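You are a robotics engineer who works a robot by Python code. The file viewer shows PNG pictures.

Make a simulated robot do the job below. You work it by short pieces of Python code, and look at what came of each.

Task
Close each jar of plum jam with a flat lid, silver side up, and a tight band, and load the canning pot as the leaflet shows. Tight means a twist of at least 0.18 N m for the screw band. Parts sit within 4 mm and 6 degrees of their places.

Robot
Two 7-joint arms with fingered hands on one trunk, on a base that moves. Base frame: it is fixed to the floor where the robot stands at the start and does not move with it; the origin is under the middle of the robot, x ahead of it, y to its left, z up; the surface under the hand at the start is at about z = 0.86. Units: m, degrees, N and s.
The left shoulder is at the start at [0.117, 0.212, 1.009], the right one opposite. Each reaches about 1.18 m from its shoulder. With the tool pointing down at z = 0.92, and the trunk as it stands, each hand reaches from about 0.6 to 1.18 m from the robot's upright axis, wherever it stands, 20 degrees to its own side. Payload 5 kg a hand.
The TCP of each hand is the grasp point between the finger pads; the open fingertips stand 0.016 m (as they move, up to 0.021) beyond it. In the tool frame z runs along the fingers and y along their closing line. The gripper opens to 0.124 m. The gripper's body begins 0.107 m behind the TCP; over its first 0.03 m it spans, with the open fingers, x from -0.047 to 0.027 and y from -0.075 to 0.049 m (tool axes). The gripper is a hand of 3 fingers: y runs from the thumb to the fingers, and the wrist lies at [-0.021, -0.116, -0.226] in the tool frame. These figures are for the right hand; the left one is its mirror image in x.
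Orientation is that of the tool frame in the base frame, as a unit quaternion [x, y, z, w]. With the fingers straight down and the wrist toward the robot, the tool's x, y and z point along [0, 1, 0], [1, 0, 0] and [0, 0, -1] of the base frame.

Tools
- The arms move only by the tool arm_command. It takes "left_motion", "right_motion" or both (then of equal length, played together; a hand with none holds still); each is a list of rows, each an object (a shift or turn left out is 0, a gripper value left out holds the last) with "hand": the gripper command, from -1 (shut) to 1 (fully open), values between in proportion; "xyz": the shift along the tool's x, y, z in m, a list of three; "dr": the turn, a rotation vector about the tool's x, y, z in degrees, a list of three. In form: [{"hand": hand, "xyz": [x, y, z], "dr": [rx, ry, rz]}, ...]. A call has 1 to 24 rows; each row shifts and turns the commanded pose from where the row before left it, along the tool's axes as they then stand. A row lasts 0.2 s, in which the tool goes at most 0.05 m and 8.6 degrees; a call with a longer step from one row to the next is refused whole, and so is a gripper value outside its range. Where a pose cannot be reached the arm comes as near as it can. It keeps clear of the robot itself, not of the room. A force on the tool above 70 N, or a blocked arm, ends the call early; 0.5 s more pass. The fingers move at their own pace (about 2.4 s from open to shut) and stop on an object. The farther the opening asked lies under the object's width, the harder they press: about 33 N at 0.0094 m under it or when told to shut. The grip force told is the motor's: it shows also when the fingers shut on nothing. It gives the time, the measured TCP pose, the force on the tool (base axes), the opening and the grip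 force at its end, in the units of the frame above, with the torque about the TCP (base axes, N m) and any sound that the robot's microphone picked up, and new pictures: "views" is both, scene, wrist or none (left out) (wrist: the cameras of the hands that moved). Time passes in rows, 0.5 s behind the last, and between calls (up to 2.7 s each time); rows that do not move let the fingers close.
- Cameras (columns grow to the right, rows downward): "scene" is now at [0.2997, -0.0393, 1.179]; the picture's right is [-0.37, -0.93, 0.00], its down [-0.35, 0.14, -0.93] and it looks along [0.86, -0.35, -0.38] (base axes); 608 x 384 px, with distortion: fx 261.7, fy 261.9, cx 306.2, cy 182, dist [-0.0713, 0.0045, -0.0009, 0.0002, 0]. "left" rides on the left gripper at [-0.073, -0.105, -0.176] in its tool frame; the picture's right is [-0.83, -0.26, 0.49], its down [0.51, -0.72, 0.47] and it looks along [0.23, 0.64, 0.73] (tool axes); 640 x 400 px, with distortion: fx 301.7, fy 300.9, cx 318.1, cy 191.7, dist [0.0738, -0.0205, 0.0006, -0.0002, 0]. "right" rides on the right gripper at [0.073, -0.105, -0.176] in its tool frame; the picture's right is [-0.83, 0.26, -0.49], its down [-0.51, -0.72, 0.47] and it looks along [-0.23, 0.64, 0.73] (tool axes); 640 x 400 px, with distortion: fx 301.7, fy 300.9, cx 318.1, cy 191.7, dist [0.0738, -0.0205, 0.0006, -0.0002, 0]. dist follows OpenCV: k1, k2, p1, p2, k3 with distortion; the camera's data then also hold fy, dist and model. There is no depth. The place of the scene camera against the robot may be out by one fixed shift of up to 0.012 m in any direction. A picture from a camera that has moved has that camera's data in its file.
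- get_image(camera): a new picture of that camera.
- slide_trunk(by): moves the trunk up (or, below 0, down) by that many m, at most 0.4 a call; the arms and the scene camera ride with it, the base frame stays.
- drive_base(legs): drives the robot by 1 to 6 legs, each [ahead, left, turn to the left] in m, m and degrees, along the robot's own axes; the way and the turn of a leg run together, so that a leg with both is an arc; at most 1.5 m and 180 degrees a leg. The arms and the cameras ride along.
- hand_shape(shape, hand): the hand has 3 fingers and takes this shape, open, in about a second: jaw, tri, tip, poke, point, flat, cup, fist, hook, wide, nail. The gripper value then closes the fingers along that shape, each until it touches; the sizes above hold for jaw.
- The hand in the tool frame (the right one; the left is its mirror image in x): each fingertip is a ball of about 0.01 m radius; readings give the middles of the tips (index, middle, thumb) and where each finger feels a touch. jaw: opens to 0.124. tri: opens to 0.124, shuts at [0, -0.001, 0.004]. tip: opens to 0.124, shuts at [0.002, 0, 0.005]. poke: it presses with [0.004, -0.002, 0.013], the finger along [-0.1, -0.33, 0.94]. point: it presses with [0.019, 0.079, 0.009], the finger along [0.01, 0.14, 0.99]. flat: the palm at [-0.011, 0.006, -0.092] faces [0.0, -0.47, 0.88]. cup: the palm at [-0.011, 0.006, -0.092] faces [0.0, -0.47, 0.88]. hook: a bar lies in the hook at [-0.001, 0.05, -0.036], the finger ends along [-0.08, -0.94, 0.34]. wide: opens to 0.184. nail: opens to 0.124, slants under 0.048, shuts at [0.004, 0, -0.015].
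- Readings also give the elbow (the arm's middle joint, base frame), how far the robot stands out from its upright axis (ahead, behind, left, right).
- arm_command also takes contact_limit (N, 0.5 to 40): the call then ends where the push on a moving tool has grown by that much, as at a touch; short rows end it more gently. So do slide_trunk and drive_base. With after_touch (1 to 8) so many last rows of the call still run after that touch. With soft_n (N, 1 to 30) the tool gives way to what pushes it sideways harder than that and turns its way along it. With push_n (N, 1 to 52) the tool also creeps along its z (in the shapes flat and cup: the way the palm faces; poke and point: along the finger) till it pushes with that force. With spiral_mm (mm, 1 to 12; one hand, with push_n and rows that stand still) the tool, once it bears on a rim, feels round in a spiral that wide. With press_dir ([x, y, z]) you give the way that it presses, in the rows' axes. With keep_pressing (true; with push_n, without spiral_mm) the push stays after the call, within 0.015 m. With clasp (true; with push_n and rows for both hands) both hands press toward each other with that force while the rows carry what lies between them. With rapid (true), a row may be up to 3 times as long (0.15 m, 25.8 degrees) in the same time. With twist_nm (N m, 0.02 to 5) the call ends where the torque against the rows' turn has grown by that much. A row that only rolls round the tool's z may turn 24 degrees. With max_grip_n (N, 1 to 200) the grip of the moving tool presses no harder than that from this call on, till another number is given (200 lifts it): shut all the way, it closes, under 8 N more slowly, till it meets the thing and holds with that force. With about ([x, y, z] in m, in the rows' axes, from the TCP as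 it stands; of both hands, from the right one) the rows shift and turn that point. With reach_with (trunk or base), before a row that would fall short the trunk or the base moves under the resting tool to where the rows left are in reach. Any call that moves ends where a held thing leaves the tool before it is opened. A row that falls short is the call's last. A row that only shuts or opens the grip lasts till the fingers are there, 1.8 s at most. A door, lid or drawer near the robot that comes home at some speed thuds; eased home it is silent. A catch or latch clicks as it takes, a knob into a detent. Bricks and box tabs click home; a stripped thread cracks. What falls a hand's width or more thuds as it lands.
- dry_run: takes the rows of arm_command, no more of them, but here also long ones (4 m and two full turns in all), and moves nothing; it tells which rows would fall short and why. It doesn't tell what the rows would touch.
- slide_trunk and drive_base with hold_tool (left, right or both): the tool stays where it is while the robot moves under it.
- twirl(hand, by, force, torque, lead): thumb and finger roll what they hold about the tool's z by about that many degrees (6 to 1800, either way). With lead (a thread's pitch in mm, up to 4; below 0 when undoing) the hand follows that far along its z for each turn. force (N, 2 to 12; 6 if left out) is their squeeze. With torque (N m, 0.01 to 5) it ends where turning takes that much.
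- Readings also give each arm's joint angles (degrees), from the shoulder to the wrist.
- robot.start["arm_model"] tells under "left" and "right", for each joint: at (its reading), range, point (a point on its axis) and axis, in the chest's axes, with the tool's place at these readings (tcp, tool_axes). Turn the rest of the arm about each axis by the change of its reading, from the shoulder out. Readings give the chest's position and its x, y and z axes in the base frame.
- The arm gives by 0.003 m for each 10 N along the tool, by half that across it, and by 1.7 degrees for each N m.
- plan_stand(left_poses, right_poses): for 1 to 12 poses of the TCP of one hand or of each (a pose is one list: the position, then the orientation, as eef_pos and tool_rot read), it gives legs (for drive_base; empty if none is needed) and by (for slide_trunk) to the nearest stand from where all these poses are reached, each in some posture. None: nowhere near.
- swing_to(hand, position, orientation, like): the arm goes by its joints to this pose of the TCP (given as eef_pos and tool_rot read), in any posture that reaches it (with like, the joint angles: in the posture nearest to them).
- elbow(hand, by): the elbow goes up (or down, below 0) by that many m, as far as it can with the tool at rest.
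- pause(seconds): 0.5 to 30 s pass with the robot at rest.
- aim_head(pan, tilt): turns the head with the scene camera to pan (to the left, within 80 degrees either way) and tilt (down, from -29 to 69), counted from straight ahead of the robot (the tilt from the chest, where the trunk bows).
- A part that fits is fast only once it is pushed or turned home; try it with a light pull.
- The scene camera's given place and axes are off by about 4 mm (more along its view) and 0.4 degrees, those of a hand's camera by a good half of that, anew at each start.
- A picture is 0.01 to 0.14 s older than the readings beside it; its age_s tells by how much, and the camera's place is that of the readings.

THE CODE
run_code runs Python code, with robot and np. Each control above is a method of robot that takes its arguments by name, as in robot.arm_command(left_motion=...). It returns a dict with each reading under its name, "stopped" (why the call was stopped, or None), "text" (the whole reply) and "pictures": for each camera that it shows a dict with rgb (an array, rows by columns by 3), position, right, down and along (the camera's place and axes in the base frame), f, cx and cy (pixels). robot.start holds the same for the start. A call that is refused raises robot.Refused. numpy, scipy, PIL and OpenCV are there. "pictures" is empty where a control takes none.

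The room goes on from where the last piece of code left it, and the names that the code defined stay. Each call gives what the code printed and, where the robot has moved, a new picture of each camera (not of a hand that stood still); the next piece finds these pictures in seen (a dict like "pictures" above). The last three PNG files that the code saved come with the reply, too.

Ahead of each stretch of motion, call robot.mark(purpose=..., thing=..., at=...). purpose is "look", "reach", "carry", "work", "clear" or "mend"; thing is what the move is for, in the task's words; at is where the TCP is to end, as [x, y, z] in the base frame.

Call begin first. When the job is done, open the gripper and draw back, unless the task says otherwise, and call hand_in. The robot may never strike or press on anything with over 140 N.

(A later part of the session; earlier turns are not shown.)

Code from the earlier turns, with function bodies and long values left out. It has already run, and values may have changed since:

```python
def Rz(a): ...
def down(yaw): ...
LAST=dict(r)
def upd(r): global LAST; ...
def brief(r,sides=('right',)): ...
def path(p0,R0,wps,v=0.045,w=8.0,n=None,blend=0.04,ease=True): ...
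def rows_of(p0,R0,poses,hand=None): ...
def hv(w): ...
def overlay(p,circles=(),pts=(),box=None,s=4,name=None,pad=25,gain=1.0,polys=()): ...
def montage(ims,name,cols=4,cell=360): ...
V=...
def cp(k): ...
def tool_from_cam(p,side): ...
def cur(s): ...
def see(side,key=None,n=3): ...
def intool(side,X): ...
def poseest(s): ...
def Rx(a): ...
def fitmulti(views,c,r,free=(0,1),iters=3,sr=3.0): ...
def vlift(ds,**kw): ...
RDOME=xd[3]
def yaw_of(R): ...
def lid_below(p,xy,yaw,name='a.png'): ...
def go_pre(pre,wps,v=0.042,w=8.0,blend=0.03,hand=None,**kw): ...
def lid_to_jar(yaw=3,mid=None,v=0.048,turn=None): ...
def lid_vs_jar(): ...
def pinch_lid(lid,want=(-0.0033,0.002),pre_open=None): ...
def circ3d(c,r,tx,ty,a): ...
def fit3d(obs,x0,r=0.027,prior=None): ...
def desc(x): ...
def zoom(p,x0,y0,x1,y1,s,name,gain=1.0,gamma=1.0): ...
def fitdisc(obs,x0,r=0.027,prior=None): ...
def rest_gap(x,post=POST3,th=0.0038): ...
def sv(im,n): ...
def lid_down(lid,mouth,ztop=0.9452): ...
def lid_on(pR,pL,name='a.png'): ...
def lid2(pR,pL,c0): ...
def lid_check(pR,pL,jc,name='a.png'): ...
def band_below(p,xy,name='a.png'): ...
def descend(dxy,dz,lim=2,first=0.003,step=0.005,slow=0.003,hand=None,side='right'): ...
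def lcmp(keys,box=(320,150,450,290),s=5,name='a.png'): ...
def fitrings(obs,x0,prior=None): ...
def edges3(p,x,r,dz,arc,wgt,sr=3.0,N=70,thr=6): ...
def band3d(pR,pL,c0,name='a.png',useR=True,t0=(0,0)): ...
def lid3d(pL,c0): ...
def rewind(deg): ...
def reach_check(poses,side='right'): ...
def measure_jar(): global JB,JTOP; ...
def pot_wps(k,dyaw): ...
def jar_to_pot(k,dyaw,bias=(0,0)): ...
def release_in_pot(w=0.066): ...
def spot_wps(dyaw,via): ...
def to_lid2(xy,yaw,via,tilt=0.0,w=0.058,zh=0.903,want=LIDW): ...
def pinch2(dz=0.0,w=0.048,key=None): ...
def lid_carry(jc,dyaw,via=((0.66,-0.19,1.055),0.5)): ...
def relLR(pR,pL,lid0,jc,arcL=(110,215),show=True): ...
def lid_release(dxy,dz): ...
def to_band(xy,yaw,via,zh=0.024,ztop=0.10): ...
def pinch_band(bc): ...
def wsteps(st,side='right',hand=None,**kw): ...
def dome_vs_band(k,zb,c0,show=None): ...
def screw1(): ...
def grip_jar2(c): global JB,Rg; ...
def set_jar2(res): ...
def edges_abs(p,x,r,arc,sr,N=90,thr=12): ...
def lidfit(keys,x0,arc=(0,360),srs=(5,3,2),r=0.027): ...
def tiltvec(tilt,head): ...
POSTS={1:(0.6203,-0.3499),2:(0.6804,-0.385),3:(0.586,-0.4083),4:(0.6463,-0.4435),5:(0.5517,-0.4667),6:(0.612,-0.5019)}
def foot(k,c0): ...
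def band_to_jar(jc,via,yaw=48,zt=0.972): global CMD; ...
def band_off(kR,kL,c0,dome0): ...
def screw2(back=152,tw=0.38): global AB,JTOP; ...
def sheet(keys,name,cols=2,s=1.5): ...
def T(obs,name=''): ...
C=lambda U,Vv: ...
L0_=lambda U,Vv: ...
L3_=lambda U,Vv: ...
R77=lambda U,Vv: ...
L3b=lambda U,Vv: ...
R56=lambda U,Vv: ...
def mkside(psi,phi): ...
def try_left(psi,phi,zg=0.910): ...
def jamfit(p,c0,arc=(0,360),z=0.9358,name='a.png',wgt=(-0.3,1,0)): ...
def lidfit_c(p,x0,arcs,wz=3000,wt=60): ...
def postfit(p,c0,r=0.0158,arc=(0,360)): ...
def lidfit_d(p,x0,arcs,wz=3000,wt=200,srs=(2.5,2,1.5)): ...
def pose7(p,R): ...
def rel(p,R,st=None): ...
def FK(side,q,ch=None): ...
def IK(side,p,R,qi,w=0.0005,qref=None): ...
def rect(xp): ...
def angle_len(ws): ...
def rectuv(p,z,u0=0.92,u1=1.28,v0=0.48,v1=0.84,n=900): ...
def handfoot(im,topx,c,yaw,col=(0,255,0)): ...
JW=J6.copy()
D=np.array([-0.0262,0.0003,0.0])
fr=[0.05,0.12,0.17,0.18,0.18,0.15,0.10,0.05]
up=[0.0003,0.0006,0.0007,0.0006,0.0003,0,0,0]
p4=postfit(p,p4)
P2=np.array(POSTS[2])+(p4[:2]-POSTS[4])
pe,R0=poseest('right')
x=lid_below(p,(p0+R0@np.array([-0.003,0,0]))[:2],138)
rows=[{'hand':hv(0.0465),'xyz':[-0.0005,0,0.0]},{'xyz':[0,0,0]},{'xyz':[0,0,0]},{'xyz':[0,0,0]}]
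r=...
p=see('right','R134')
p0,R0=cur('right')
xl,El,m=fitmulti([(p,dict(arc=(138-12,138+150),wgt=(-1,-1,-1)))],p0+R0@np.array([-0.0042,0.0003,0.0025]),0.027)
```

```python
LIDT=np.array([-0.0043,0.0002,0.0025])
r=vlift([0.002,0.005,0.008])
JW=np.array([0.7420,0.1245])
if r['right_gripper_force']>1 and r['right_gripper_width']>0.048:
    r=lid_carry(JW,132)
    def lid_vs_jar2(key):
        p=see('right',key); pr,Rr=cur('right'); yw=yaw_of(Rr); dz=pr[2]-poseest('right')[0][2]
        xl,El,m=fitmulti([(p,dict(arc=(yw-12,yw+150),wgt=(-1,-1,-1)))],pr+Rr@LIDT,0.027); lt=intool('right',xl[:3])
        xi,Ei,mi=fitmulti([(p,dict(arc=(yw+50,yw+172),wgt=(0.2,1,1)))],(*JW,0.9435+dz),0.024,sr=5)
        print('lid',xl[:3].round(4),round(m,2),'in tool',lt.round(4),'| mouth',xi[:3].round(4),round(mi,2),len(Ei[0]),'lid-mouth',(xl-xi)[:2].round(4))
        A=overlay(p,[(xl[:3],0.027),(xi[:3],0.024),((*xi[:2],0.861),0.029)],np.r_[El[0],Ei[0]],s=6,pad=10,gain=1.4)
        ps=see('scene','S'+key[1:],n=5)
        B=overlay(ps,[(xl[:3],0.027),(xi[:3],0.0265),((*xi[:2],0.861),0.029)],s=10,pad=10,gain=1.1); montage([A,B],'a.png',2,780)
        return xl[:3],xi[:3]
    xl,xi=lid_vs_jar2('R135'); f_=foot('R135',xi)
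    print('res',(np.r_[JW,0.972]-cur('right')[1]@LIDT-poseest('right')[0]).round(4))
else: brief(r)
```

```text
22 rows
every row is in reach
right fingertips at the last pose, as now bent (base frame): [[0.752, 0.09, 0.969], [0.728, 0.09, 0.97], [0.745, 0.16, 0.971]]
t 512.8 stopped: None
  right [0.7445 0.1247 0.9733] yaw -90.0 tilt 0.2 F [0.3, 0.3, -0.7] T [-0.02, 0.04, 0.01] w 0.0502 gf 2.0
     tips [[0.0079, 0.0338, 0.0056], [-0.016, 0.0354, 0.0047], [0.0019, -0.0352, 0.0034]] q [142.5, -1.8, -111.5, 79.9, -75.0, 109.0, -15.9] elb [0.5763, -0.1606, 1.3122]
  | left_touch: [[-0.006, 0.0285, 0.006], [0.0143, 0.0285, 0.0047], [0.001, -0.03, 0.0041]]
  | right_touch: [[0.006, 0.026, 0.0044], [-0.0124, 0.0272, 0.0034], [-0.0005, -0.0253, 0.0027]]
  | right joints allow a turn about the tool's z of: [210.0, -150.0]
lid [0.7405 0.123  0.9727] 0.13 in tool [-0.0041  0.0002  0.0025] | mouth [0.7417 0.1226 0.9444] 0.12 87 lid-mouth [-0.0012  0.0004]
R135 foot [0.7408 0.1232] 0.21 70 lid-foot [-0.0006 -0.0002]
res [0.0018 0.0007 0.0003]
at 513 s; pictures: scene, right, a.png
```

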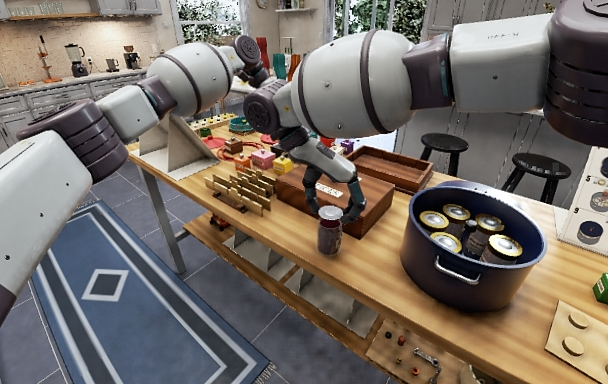

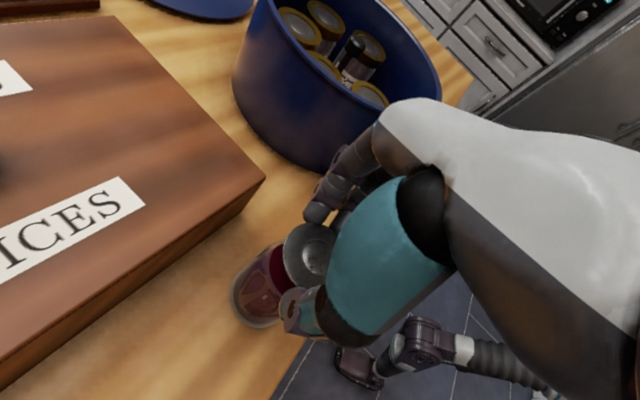

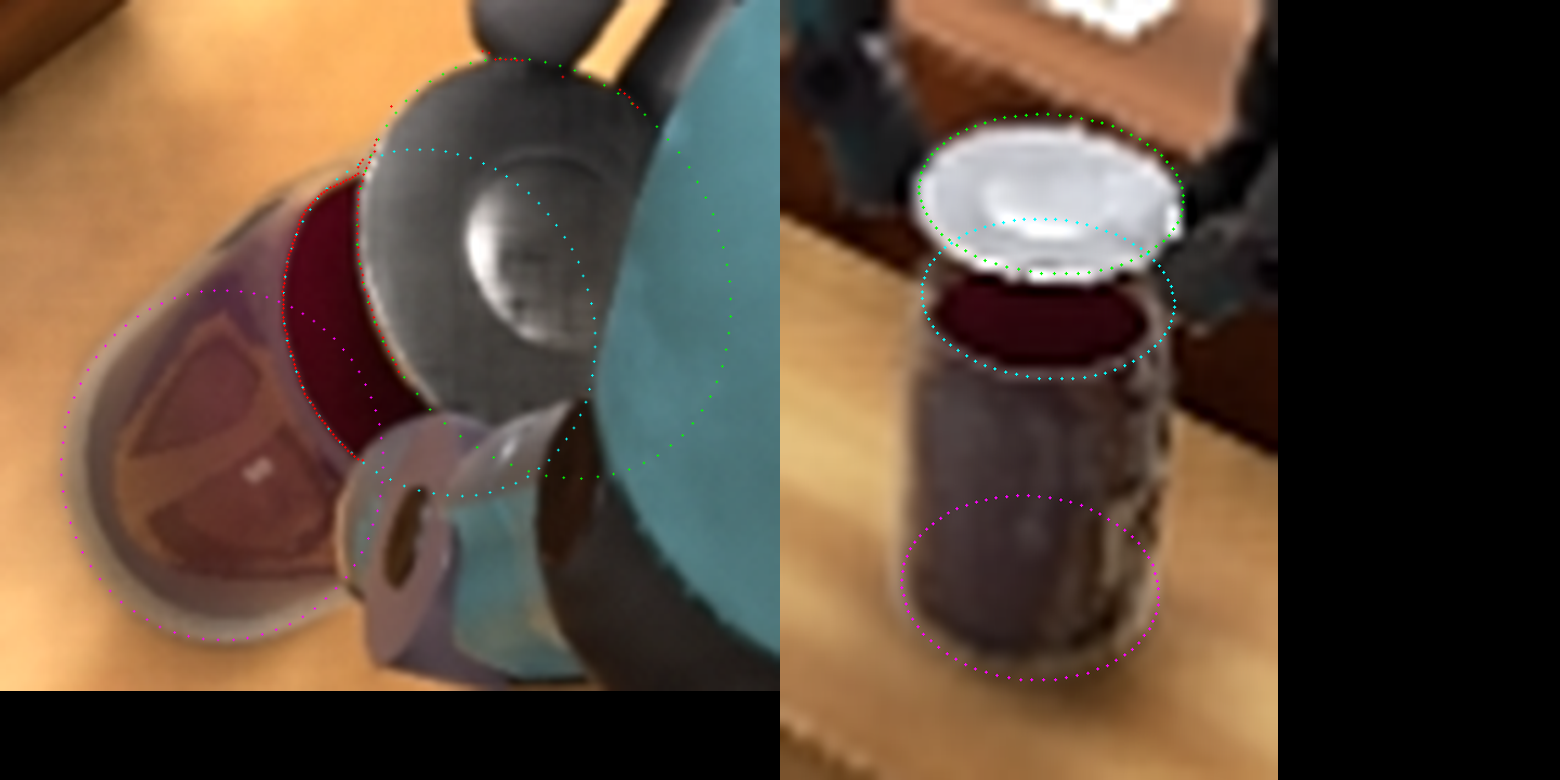

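```python
LIDT=np.array([-0.0041,0.0002,0.0025])
r=wsteps([[-0.0003,-0.0002,-0.004],[0,0,-0.006],[0,0,-0.004],[0,0,-0.002]])
xl,xi=lid_vs_jar2('R136'); f_=foot('R136',xi)
```

```text
t 513.9 stopped: None
  right [0.7429 0.1256 0.9573] yaw -90.0 tilt 0.3 F [-0.2, 0.3, 0.2] T [0.01, 0.02, -0.02] w 0.0502 gf 1.4
     tips [[0.0079, 0.0338, 0.0056], [-0.016, 0.0354, 0.0047], [0.0019, -0.0352, 0.0034]] q [140.4, -1.6, -110.6, 80.1, -76.9, 109.4, -15.0] elb [0.5822, -0.1629, 1.2951]
  | left_touch: [[-0.0062, 0.0279, 0.0044], [0.0145, 0.0293, 0.0051], [0.0011, -0.0299, 0.0036]]
  | right_touch: [[0.0061, 0.0259, 0.0037], [-0.0116, 0.0269, 0.0027], [0.0001, -0.0247, 0.0026]]
  | right joints allow a turn about the tool's z of: [210.0, -150.0]
lid [0.7391 0.1247 0.9543] 0.13 in tool [-0.0039  0.0003  0.0025] | mouth [0.7414 0.1234 0.9432] 0.11 87 lid-mouth [-0.0023  0.0014]
R136 foot [0.7409 0.1244] 0.24 70 lid-foot [-0.002   0.0005]
at 514 s; pictures: scene, right, a.png
```

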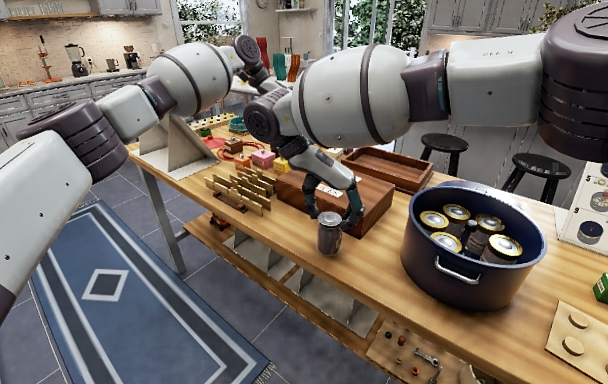

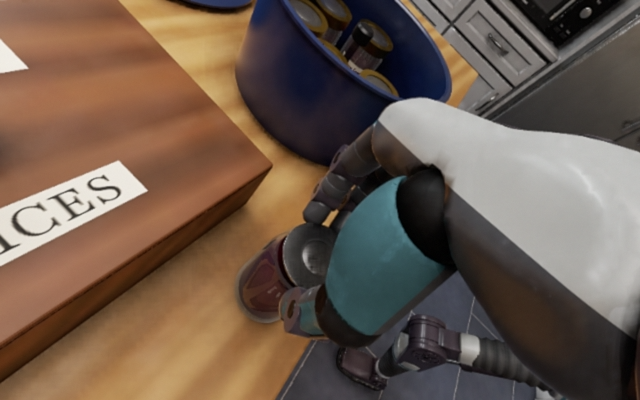

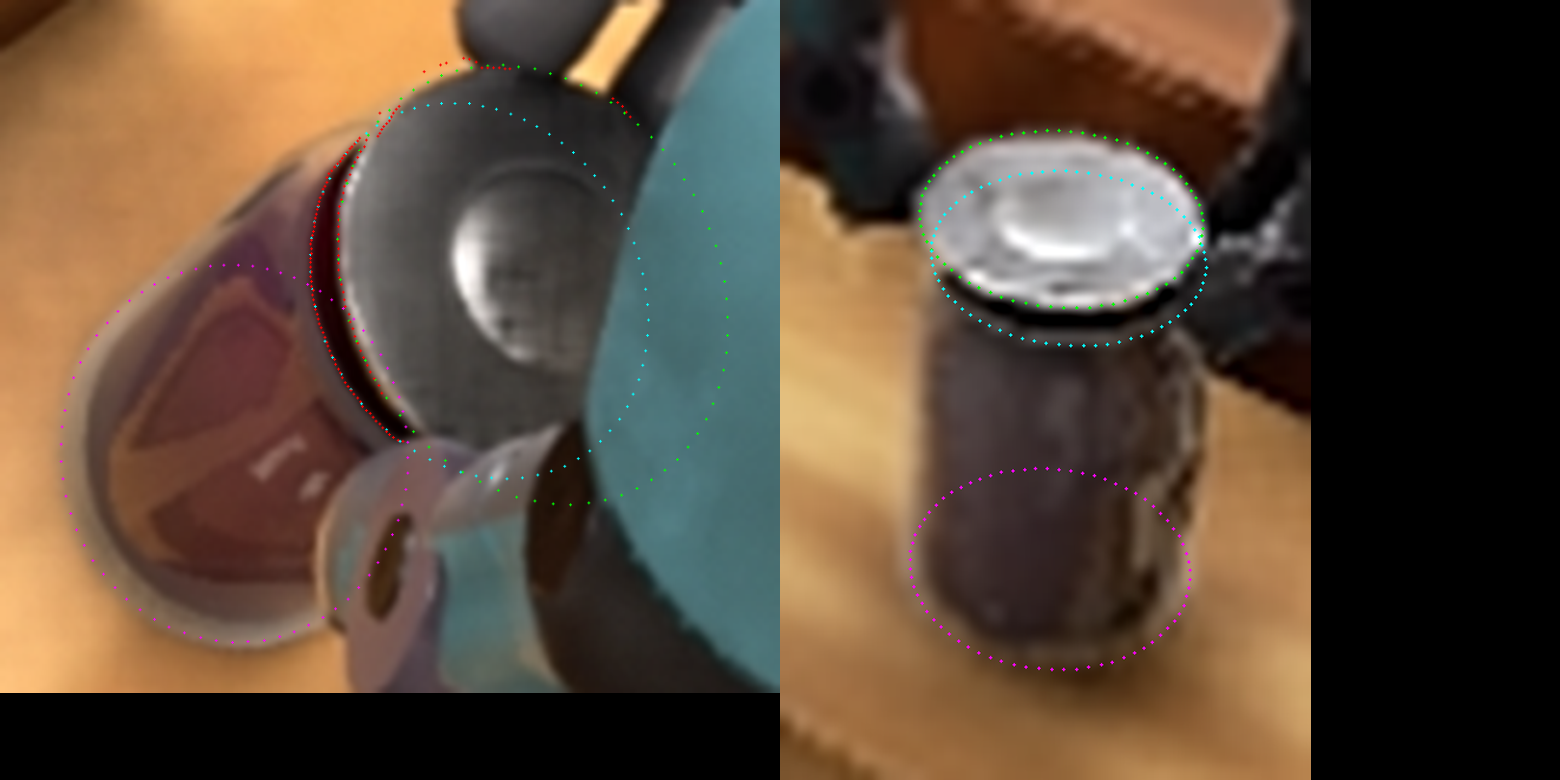

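```python
robot.mark(purpose='carry',thing='flat lid',at=[0.7449,0.1248,0.949])
r=lid_release(np.array([0.002,-0.0008]),0.008)
p=see('right','R137'); ps=see('scene','S137',n=5); pr,Rr=cur('right'); dz=pr[2]-poseest('right')[0][2]
xl,El,m=fitmulti([(p,dict(arc=(-110,70),wgt=(-1,-1,-1)))],np.r_[0.7412,0.1238,0.9468+dz],0.027); f_=foot('R137',xi); print(xl.round(4),m)
xf=lidfit(['R137'],np.r_[xl[:3],0,0],arc=(-115,70),srs=(2,1.5))
A=overlay(p,[(xl[:3],0.027),((*xl[:2],0.861),0.029)],El[0],s=6,pad=10,gain=1.4); B=overlay(ps,[(xl[:3],0.027),((*xl[:2],0.861),0.029)],s=10,pad=10,gain=1.0); montage([A,B],'a.png',2,780)
```

```text
t 515.6 stopped: None
  right [0.7479 0.1242 0.951 ] yaw -90.0 tilt 0.2 F [0.6, 0.0, 1.6] T [0.03, 0.02, 0.02] w 0.0502 gf 2.2
     tips [[0.0079, 0.0338, 0.0056], [-0.016, 0.0354, 0.0047], [0.0, -0.0349, 0.0027]] q [139.8, -1.7, -110.9, 79.6, -77.5, 109.1, -15.3] elb [0.5842, -0.1617, 1.2916]
  | left_touch: [[-0.0066, 0.0281, 0.005], [0.0138, 0.0284, 0.0052], [0.0006, -0.0308, 0.0036]]
  | right_touch: [[0.005, 0.0259, 0.004], [-0.0118, 0.0264, 0.003], [-0.0013, -0.0265, 0.0039]]
  | right joints allow a turn about the tool's z of: [210.0, -150.0]
t 516.9 stopped: None
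  right [0.7479 0.1241 0.9508] yaw -90.0 tilt 0.2 F [0.0, -0.2, -0.4] T [-0.02, 0.01, 0.03] w 0.0661 gf 0.0
     tips [[0.0077, 0.044, 0.0049], [-0.0152, 0.0434, 0.0039], [-0.0004, -0.0441, 0.0028]] q [139.8, -1.7, -110.9, 79.6, -77.5, 109.1, -15.3] elb [0.5842, -0.1617, 1.2916]
  | left_mean force: [-0.04, 0.13, -0.03]
  | left_touch: [[-0.0059, 0.0278, 0.005], [0.014, 0.0293, 0.0043], [0.0016, -0.0298, 0.0039]]
  | right_mean force: [-0.02, 0.26, 0.18]
  | right joints allow a turn about the tool's z of: [210.0, -150.0]
R137 foot [0.7415 0.1246] 0.19 62 lid-foot [ 0.0026 -0.0005]
[0.7433 0.1251 0.9465 0.027 ] 0.2689538375405428
[72] 0.27 ('centre', array([0.7438, 0.124 , 0.9475]), 'tilt 3.1 downhill heading -49.0', 'low z 0.9460 high z 0.9489')
at 517 s; pictures: scene, right, a.png
```

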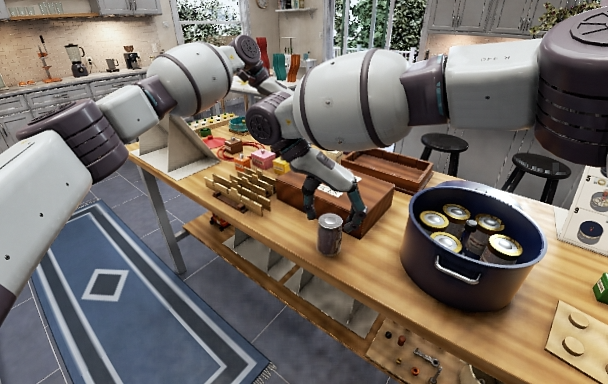

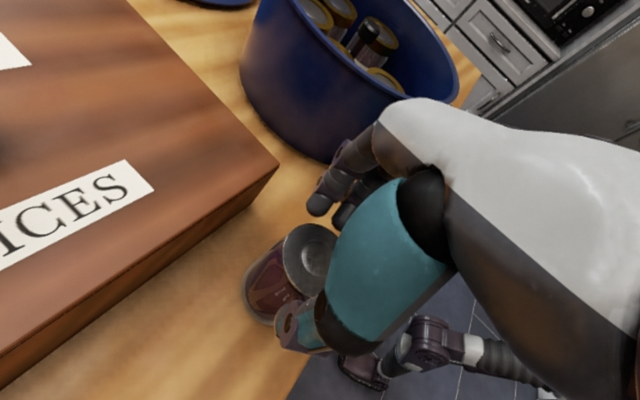

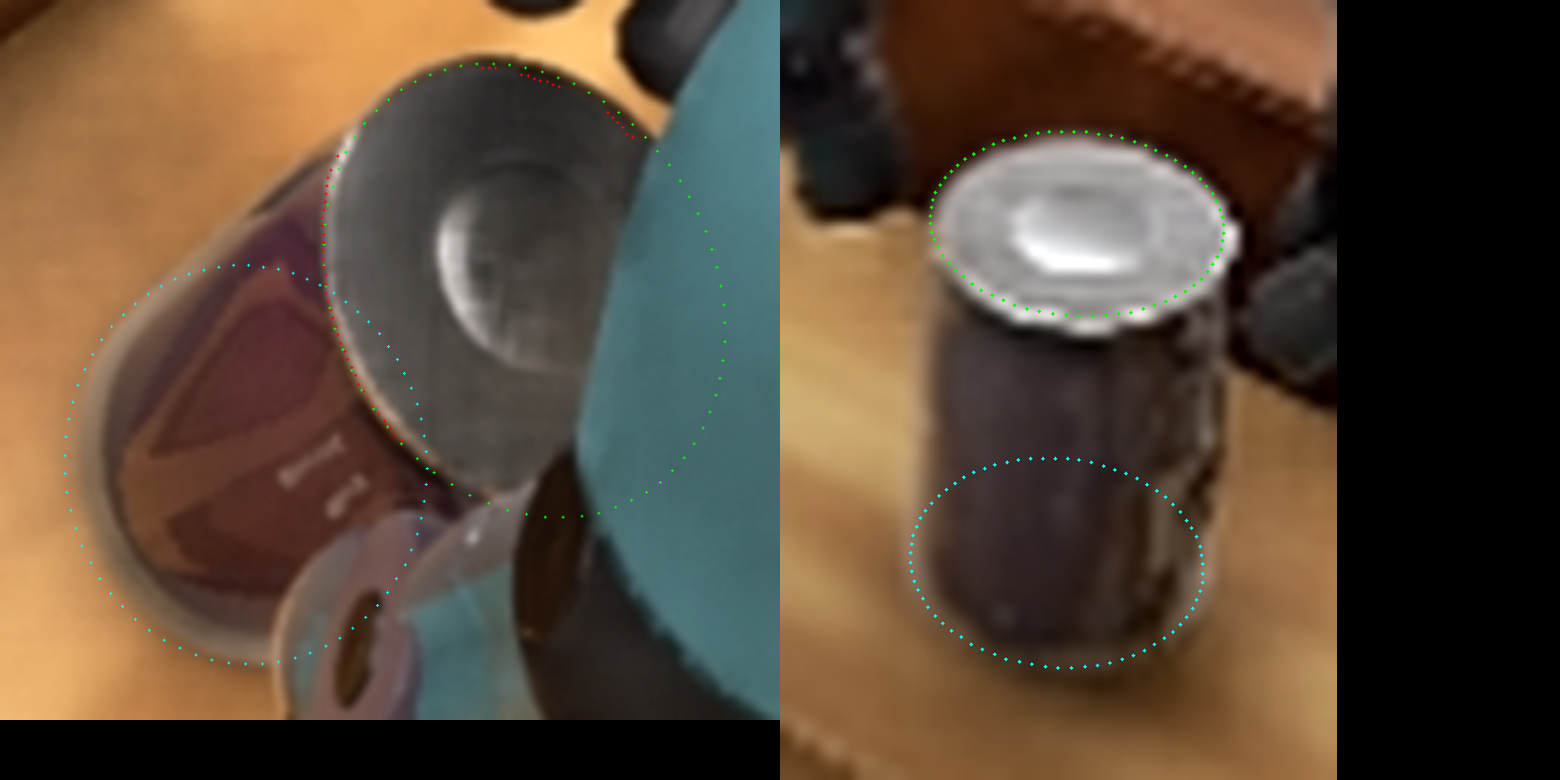

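```python
def lid_on_jar(k,c0):
    p=cp(k); yaw=yaw_of(tool_from_cam(V[k],'right')[1])
    y=np.r_[c0[:2],0.8615,0,0]
    for sr in (4,2.5):
        pf=edges3(p,y,0.029,0,(yaw+130,yaw+215),(1,0.5,-1.5),sr,thr=4)
        y,res=fitrings([(p,pf,0.029,0)],y,prior=lambda x:[x[3]*500,x[4]*500,(x[2]-0.8615)*5000])
    x=np.r_[c0[:2],0.947,0,0]
    for sr in (4,2,1.5):
        pts=edges3(p,x,0.027,0,(yaw-35,yaw+60),(1,0.5,-1),sr,thr=10)
        pd=edges3(p,x,RDOME,0,(yaw+70,yaw+170),(-1,-1,-1),sr,thr=10)
        x,res=fitrings([(p,pts,0.027,0),(p,pd,RDOME,0)],x,prior=lambda x:[x[3]*500,x[4]*500,(x[2]-0.947)*5000])
    print(k,'foot',y[:2].round(4),'lid',x[:3].round(4),round(res,2),'lid-foot',(x-y)[:2].round(4))
    return overlay(p,circles=[(x[:3],0.027),(x[:3],RDOME),(y[:3],0.029),(np.r_[y[:2],0.947],0.027)],pts=list(pts)+list(pd)+list(pf),box=(230,205,350,335),s=7,gain=1.7)
A=lid_on_jar('R110',np.array([0.738,0.1275])); B=lid_on_jar('R137',np.array([0.743,0.124])); montage([A,B],'a.png',2,900)
```

```text
R110 foot [0.7356 0.1287] lid [0.7381 0.1275 0.947 ] 0.25 lid-foot [ 0.0025 -0.0012]
R137 foot [0.7415 0.1246] lid [0.7437 0.1243 0.947 ] 0.25 lid-foot [ 0.0021 -0.0003]
at 517 s; pictures: a.png
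```

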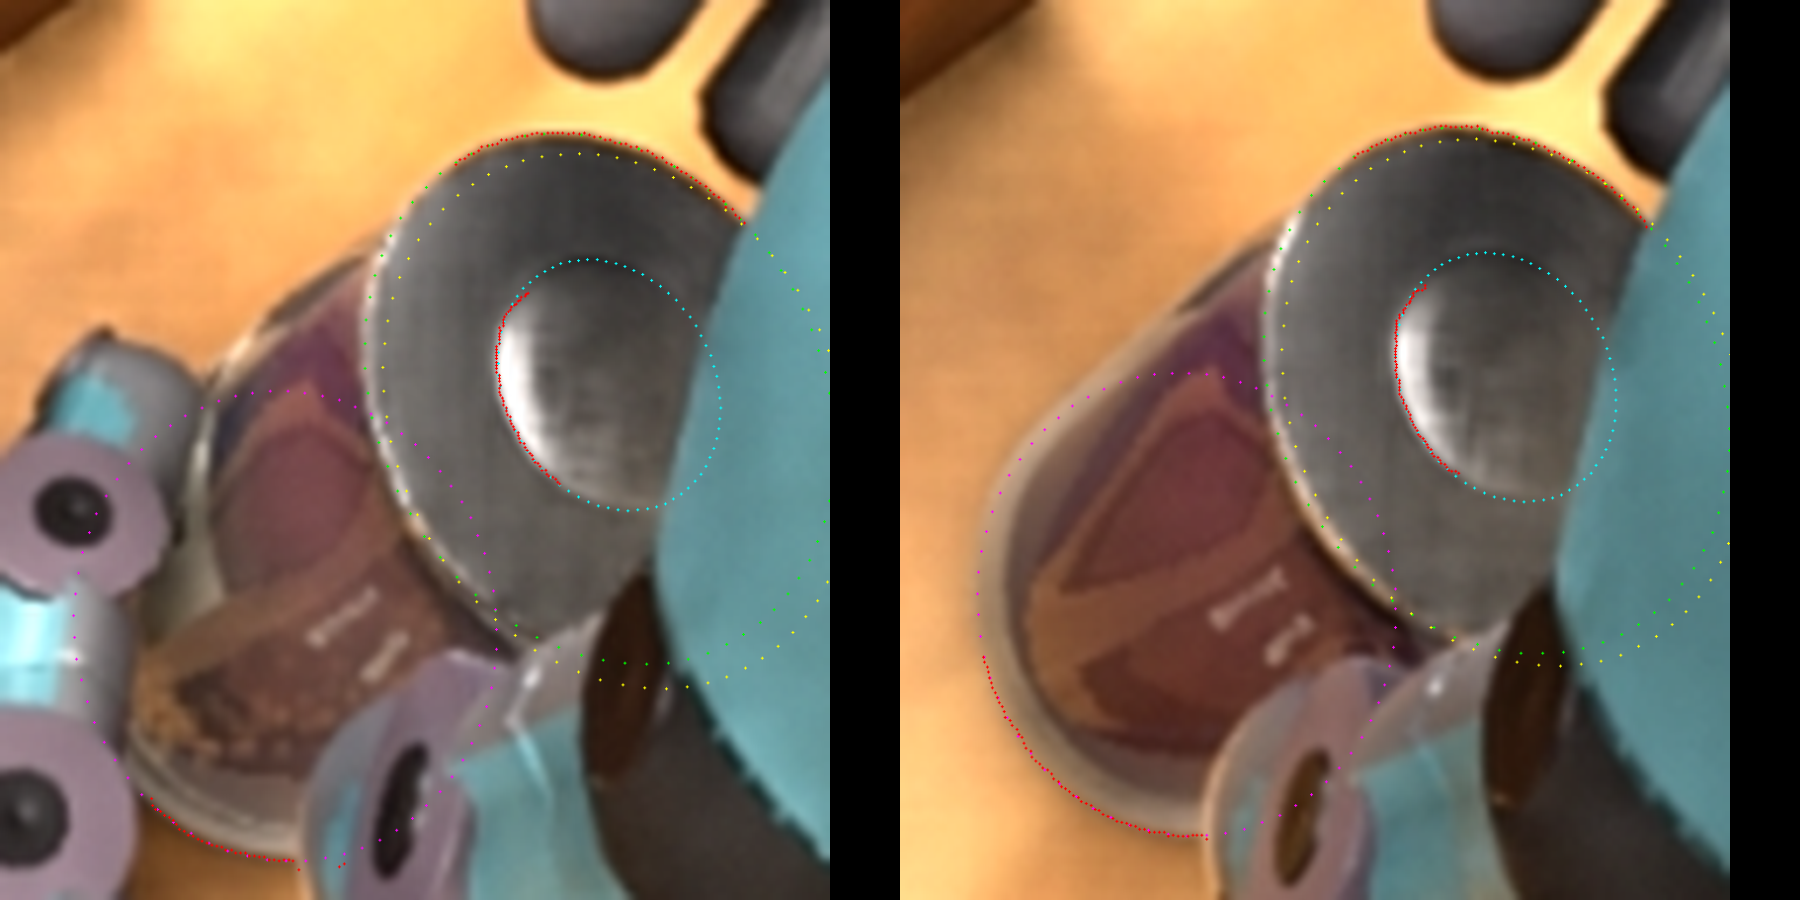

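```python
LID6=np.array([0.7430,0.1243,0.947])
pl,Rl=cur('left'); pr,Rr=cur('right'); pL=see('left','L138')
yl=yaw_of(Rl); b=fitmulti([(pL,dict(arc=(yl-150,yl+10),wgt=(0.5,0.5,-1.2)))],pl+Rl@np.array([0.0036,-0.0008,0.003]),0.0214); BTL=intool('left',b[0][:3]); print(BTL.round(4),b[2])
overlay(pL,circles=[(b[0][:3],0.0214),(b[0][:3],0.030),(b[0][:3]-[0,0,0.0128],0.030)],pts=list(b[1][0]),s=7,pad=12,gain=1.4,name='a.png')
RB=Rz(-88-yl)@Rl; tB=np.r_[LID6[:2],0.973]-RB@BTL
wl=[(np.array([0.80,0.17,1.04]),Rz(6)@RB),(tB+[0,0,0.04],RB),(tB,RB)]
TR=np.array([0.668,-0.083,1.05]); wr=[(pr+[0,0,0.075],Rr),(np.array([0.71,0.03,1.055]),down(-30)),(TR,down(46))]
PR=path(pr,Rr,wr,0.04,8.4,blend=0.03); n=len(PR); PL=[(pl,Rl)]*6+path(pl,Rl,wl,0.035,8,n=n-6,blend=0.03); print(n)
d=robot.dry_run(left_motion=rows_of(pl,Rl,PL),right_motion=rows_of(pr,Rr,PR)); print(d['text'])
# the way from there to the holding pose
q=np.array(LAST['left_joint angles'])
for a_,b_ in PL: q,e=IK('left',a_,b_,q,w=0.002)
print(q.round(0),e)
```

```text
[ 0.0031 -0.0028  0.003 ] 0.37366508832805434
19
every row is in reach
left fingertips at the last pose, as now bent (base frame): [[0.733, 0.086, 0.971], [0.757, 0.086, 0.971], [0.739, 0.161, 0.972]]
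right fingertips at the last pose, as now bent (base frame): [[0.69, -0.046, 1.046], [0.707, -0.063, 1.047], [0.635, -0.115, 1.047]]
[116.  50. -76. 102. -70.  70. 141.] 0.0008797623541600917
at 517 s; pictures: scene, a.png
```

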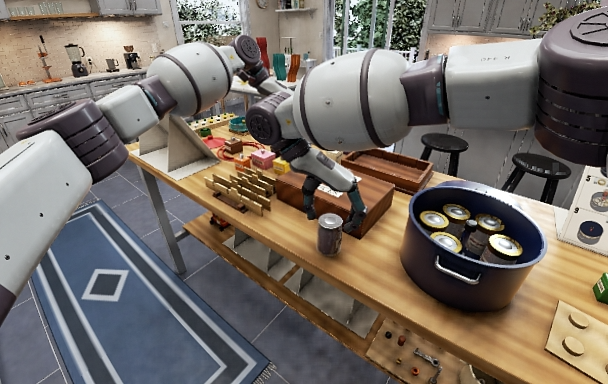

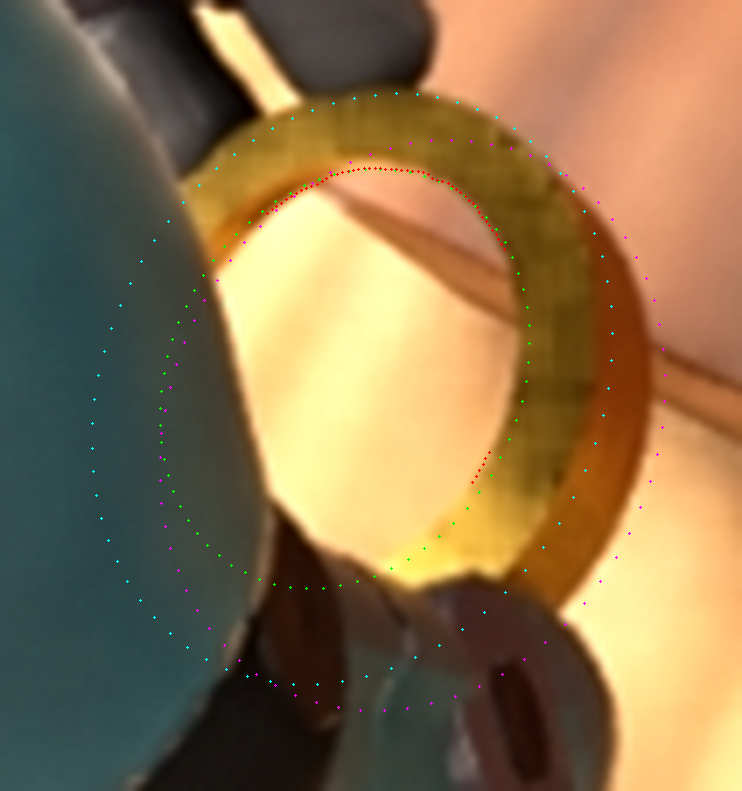

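```python
BTL=np.array([0.0042,-0.0015,0.003]); tB=np.r_[LID6[:2],0.973]-RB@BTL
wl=[(np.array([0.80,0.17,1.04]),Rz(6)@RB),(tB+[0,0,0.04],RB),(tB,RB)]
PL=[(pl,Rl)]*5+path(pl,Rl,wl,0.035,8,n=n-3,blend=0.03); PR2=PR+[PR[-1]]*2
robot.mark(purpose='carry',thing='screw band',at=(tB-[0,0,0.018]).tolist())
r=upd(robot.arm_command(left_motion=rows_of(pl,Rl,PL),right_motion=rows_of(pr,Rr,PR2))); brief(r,('left','right'))
pL=see('left','L139'); pR=see('right','R139'); pS=see('scene','S139',n=5); p0,R0=cur('left'); bc=p0+R0@BTL; print('res',(tB-poseest('left')[0]).round(4),bc.round(4))
C=[(bc,0.030),(bc,0.0214),(bc-[0,0,0.0128],0.030),(LID6,0.027)]
montage([overlay(pL,circles=C,s=6,pad=12,gain=1.2),overlay(pR,circles=C,s=10,pad=12,gain=1.2),overlay(pS,circles=C,s=12,pad=10,gain=1.1)],'a.png',3,640)
```

```text
t 522.2 stopped: None
  left [0.7388 0.1232 0.9768] yaw -87.9 tilt 0.2 F [-0.4, 1.2, -0.7] T [0.0, 0.02, 0.02] w 0.0531 gf 3.3
     tips [[-0.0079, 0.0357, 0.0056], [0.016, 0.0379, 0.0052], [0.0001, -0.0386, 0.0034]] q [115.4, 50.1, -75.4, 102.0, -69.8, 70.3, 140.9] elb [0.456, 0.5568, 1.1251]
  right [ 0.6658 -0.082   1.0513] yaw 46.0 tilt 0.3 F [0.6, -0.1, -0.2] T [0.01, 0.01, -0.01] w 0.0667 gf 0.1
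     tips [[0.0077, 0.044, 0.0049], [-0.0159, 0.0435, 0.0035], [-0.0004, -0.0441, 0.0028]] q [148.4, 53.9, -104.2, 124.6, -90.4, 53.9, -151.6] elb [0.4087, -0.5748, 1.2855]
  | left_touch: [[-0.0061, 0.0284, 0.0056], [0.0138, 0.0282, 0.0049], [0.0002, -0.0293, 0.004]]
  | left joints allow a turn about the tool's z of: [320.0, -20.0]
  | right joints allow a turn about the tool's z of: [340.0, -10.0]
res [-0.0002 -0.0014 -0.0006] [0.7435 0.1265 0.9734]
at 522 s; pictures: scene, right, left, a.png
```

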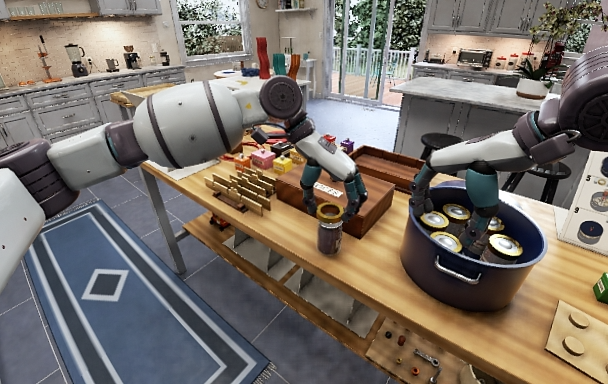

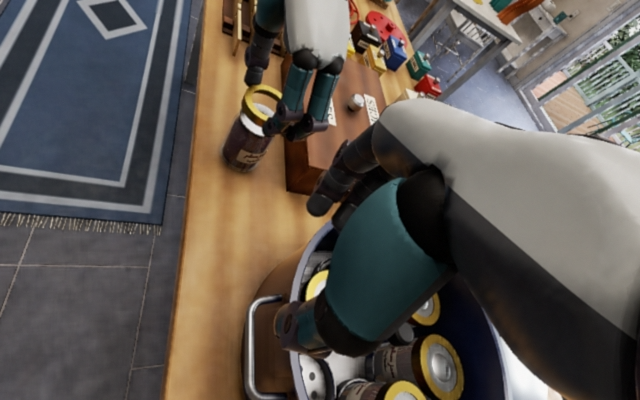

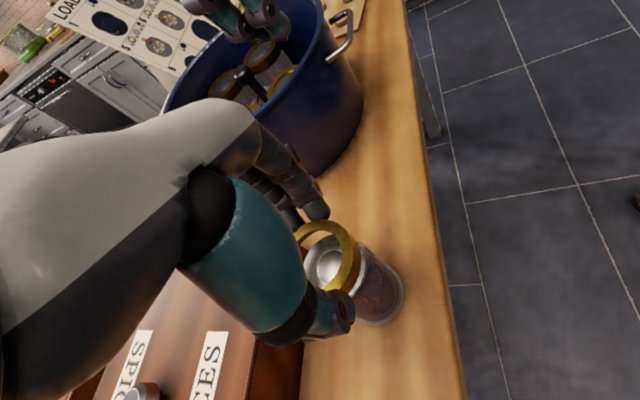

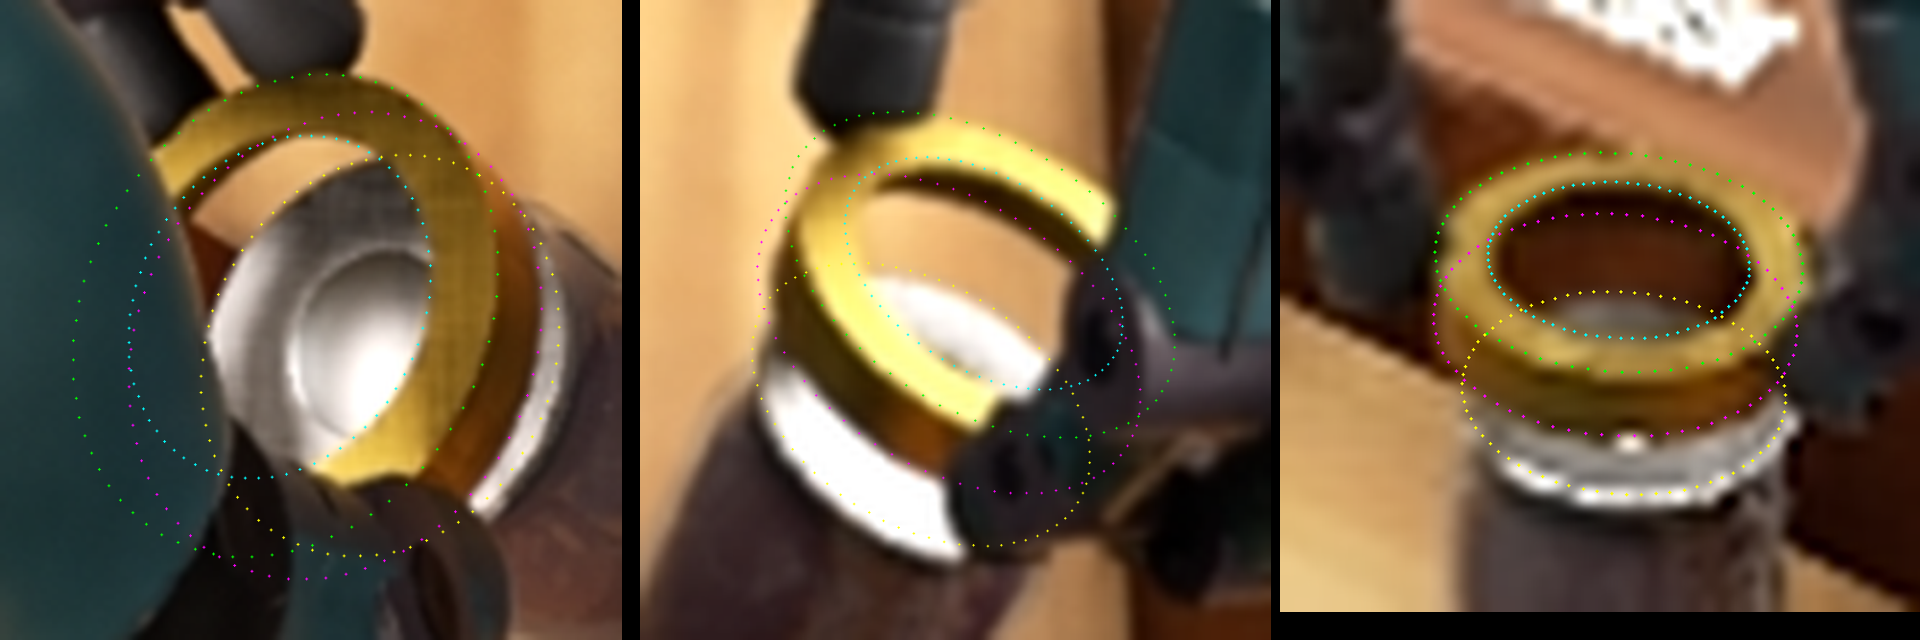

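```python
def fitflat(p,c0,specs,srs=(3,2,1.5),thr=8):
    x=np.r_[c0,0,0]; z=c0[2]
    for sr in srs:
        obs=[(p,edges3(p,x,r_,0,arc,w,sr,thr=thr),r_,0) for r_,arc,w in specs]; obs=[o for o in obs if len(o[1])]
        x,res=fitrings(obs,x,prior=lambda x:[x[3]*3000,x[4]*3000,(x[2]-z)*30000])
    return x[:3],res,[q for o in obs for q in o[1]]
def relL(pL,bc,lc,dome=False,name=None):
    l,rl,El=fitflat(pL,lc,[(RDOME,(-90,60),(1,1,1))] if dome else [(0.027,(-65,15),(1,0.3,-1.3)),(0.027,(170,215),(-1,-1,-1))])
    b,rb,Eb=fitflat(pL,bc,[(0.0214,(130,215),(0.5,0.5,-1.2)),(0.030,(-170,-125),(1,0.3,0))])
    return l,b,rl,rb,overlay(pL,circles=[(b,0.03),(b,0.0214),(l,0.027),(l,RDOME)],pts=El+Eb,s=6,pad=10,gain=1.3)
def relR(pR,bc,lc):
    l,rl,El=fitflat(pR,lc,[(0.027,(165,250),(-1,-1,-1))]+([(0.027,(5,60),(-1,-1,-1))] if bc[2]>0.97 else []))
    b,rb,Eb=fitflat(pR,bc,[(0.030,(160,240),(-1,-1,0)),(0.0214,(0,100),(1,1,0)),(0.030,(0,60),(-0.3,-1,0))])
    return l,b,rl,rb,overlay(pR,circles=[(b,0.03),(b,0.0214),(l,0.027)],pts=El+Eb,s=10,pad=8,gain=1.0)
def ray_shift(p,c): 
    d=c-p['position']; return d[:2]/d[2]
l_,b_,rl,rb,A=relL(pL,bc,LID6+[0,0.001,0]); print('L lid',l_.round(4),round(rl,2),'band',b_.round(4),round(rb,2),'d',(b_-l_)[:2].round(4),'per z',ray_shift(pL,b_).round(2))
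l2,b2,rl,rb,B=relR(pR,bc+[0.001,-0.001,0],LID6+[0.001,-0.001,0]); print('R lid',l2.round(4),round(rl,2),'band',b2.round(4),round(rb,2),'d',(b2-l2)[:2].round(4),'per z',ray_shift(pR,b2).round(2))
montage([A,B],'a.png',2,800)
def solve_rel(dL,sL,dR,sR):
    ez=np.linalg.lstsq((sL-sR).reshape(2,1),(dR-dL),rcond=None)[0][0]; return ez,dL+sL*ez,dR+sR*ez
print([np.round(v,4) for v in solve_rel((b_-l_)[:2],ray_shift(pL,b_),(b2-l2)[:2],ray_shift(pR,b2))])
```

```text
L lid [0.7425 0.1237 0.947 ] 0.44 band [0.7432 0.1267 0.9734] 0.24 d [0.0008 0.003 ] per z [-0.45  0.57]
R lid [0.7429 0.1214 0.947 ] 0.43 band [0.7447 0.125  0.9734] 0.42 d [0.0018 0.0036] per z [-0.78 -0.92]
[np.float64(0.0005), array([0.0005, 0.0033]), array([0.0014, 0.0031])]
at 522 s; pictures: a.png
```

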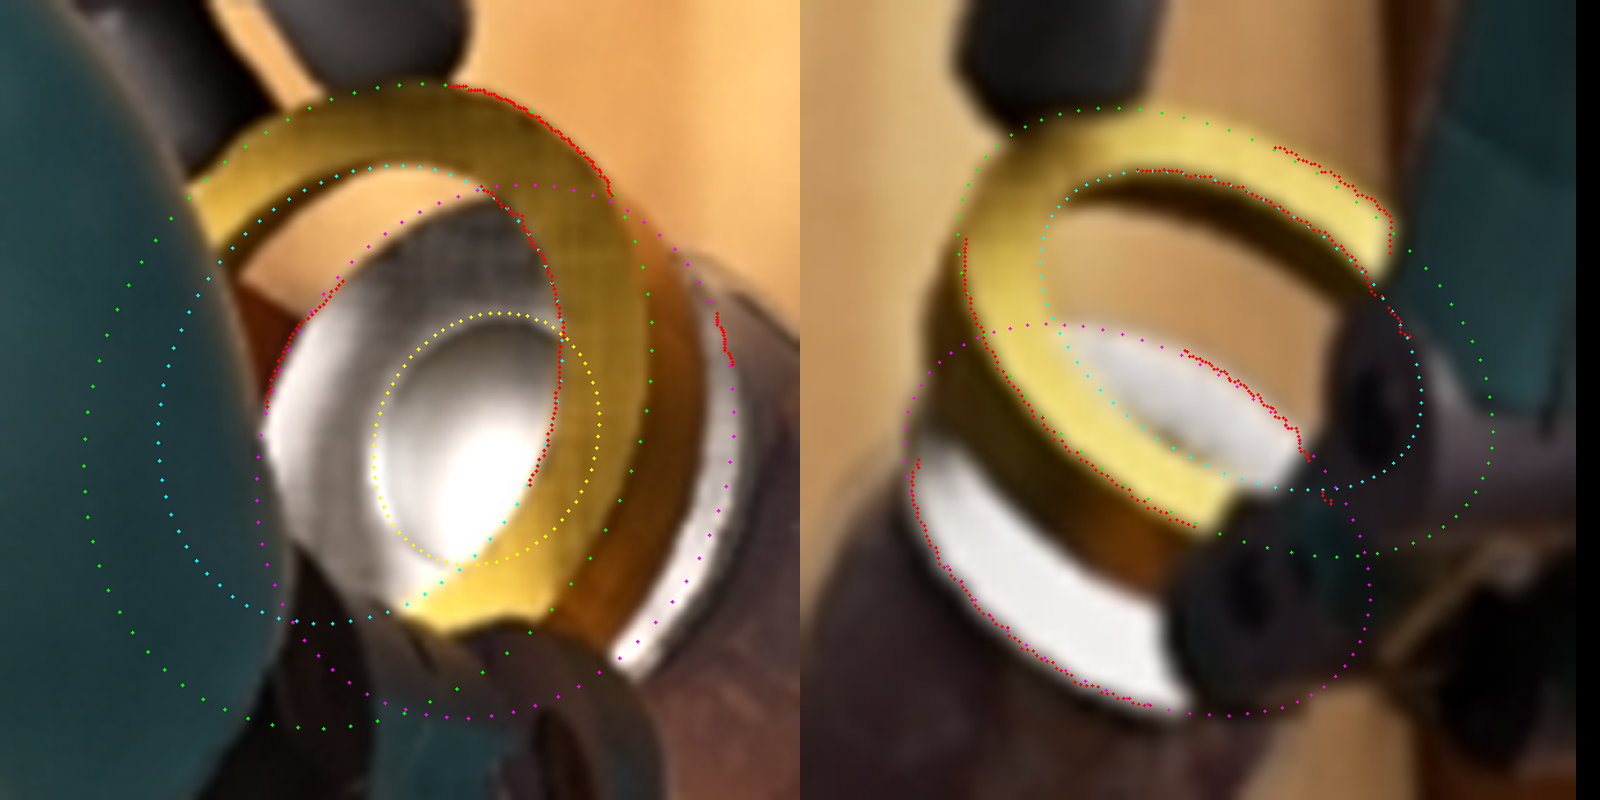

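```python
r=wsteps([[-0.0008,-0.0014,-0.004],[0,0,-0.005],[0,0,-0.002]],side='left')
pL=see('left','L140'); pR=see('right','R140'); p0,R0=cur('left'); bc=p0+R0@BTL; bc[2]=poseest('left')[0][2]-0.0028
def relL2(pL,bc,lc):
    l,rl,El=fitflat(pL,lc,[(RDOME,(-110,80),(1,1,1))],thr=10)
    b,rb,Eb=fitflat(pL,bc,[(0.0214,(120,225),(0.5,0.5,-1.2)),(0.030,(-170,-125),(1,0.3,0))])
    return l,b,rl,rb,overlay(pL,circles=[(b,0.03),(b,0.0214),(l,0.027),(l,RDOME)],pts=El+Eb,s=6,pad=10,gain=1.3)
l_,b_,rl,rb,A=relL2(pL,bc,np.array([0.7425,0.1245,0.947])); print('L lid',l_.round(4),round(rl,2),'band',b_.round(4),round(rb,2),'d',(b_-l_)[:2].round(4))
_,b2,rl,rb,B=relR(pR,bc+[0.0012,-0.0015,0],l2); print('R lid',l2.round(4),'band',b2.round(4),round(rb,2),'d',(b2-l2)[:2].round(4), 'cam shift',(pR['position']-cp('R139')['position']).round(4))
montage([A,B],'a.png',2,800)
print([np.round(v,4) for v in solve_rel((b_-l_)[:2],ray_shift(pL,b_),(b2-l2)[:2],ray_shift(pR,b2))])
```

```text
t 523.1 stopped: None
  left [0.7377 0.124  0.9644] yaw -87.9 tilt 0.1 F [-0.4, 0.2, 0.8] T [0.0, -0.04, 0.03] w 0.0531 gf 2.9
     tips [[-0.0079, 0.0357, 0.0056], [0.016, 0.0379, 0.0052], [0.0001, -0.0386, 0.0034]] q [114.5, 50.2, -75.7, 102.3, -70.4, 69.5, 140.7] elb [0.4542, 0.5569, 1.1201]
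  | left_touch: [[-0.0064, 0.0278, 0.005], [0.0142, 0.0287, 0.0044], [-0.0001, -0.0286, 0.0041]]
  | left joints allow a turn about the tool's z of: [320.0, -20.0]
L lid [0.7415 0.125  0.947 ] 0.64 band [0.7425 0.1258 0.9615] 0.26 d [0.001  0.0008]
R lid [0.7429 0.1214 0.947 ] band [0.7439 0.124  0.9615] 0.44 d [0.001  0.0026] cam shift [ 0.0001  0.0001 -0.    ]
[np.float64(0.0012), array([0.0005, 0.0015]), array([0.0002, 0.0016])]
at 523 s; pictures: scene, left, a.png
```

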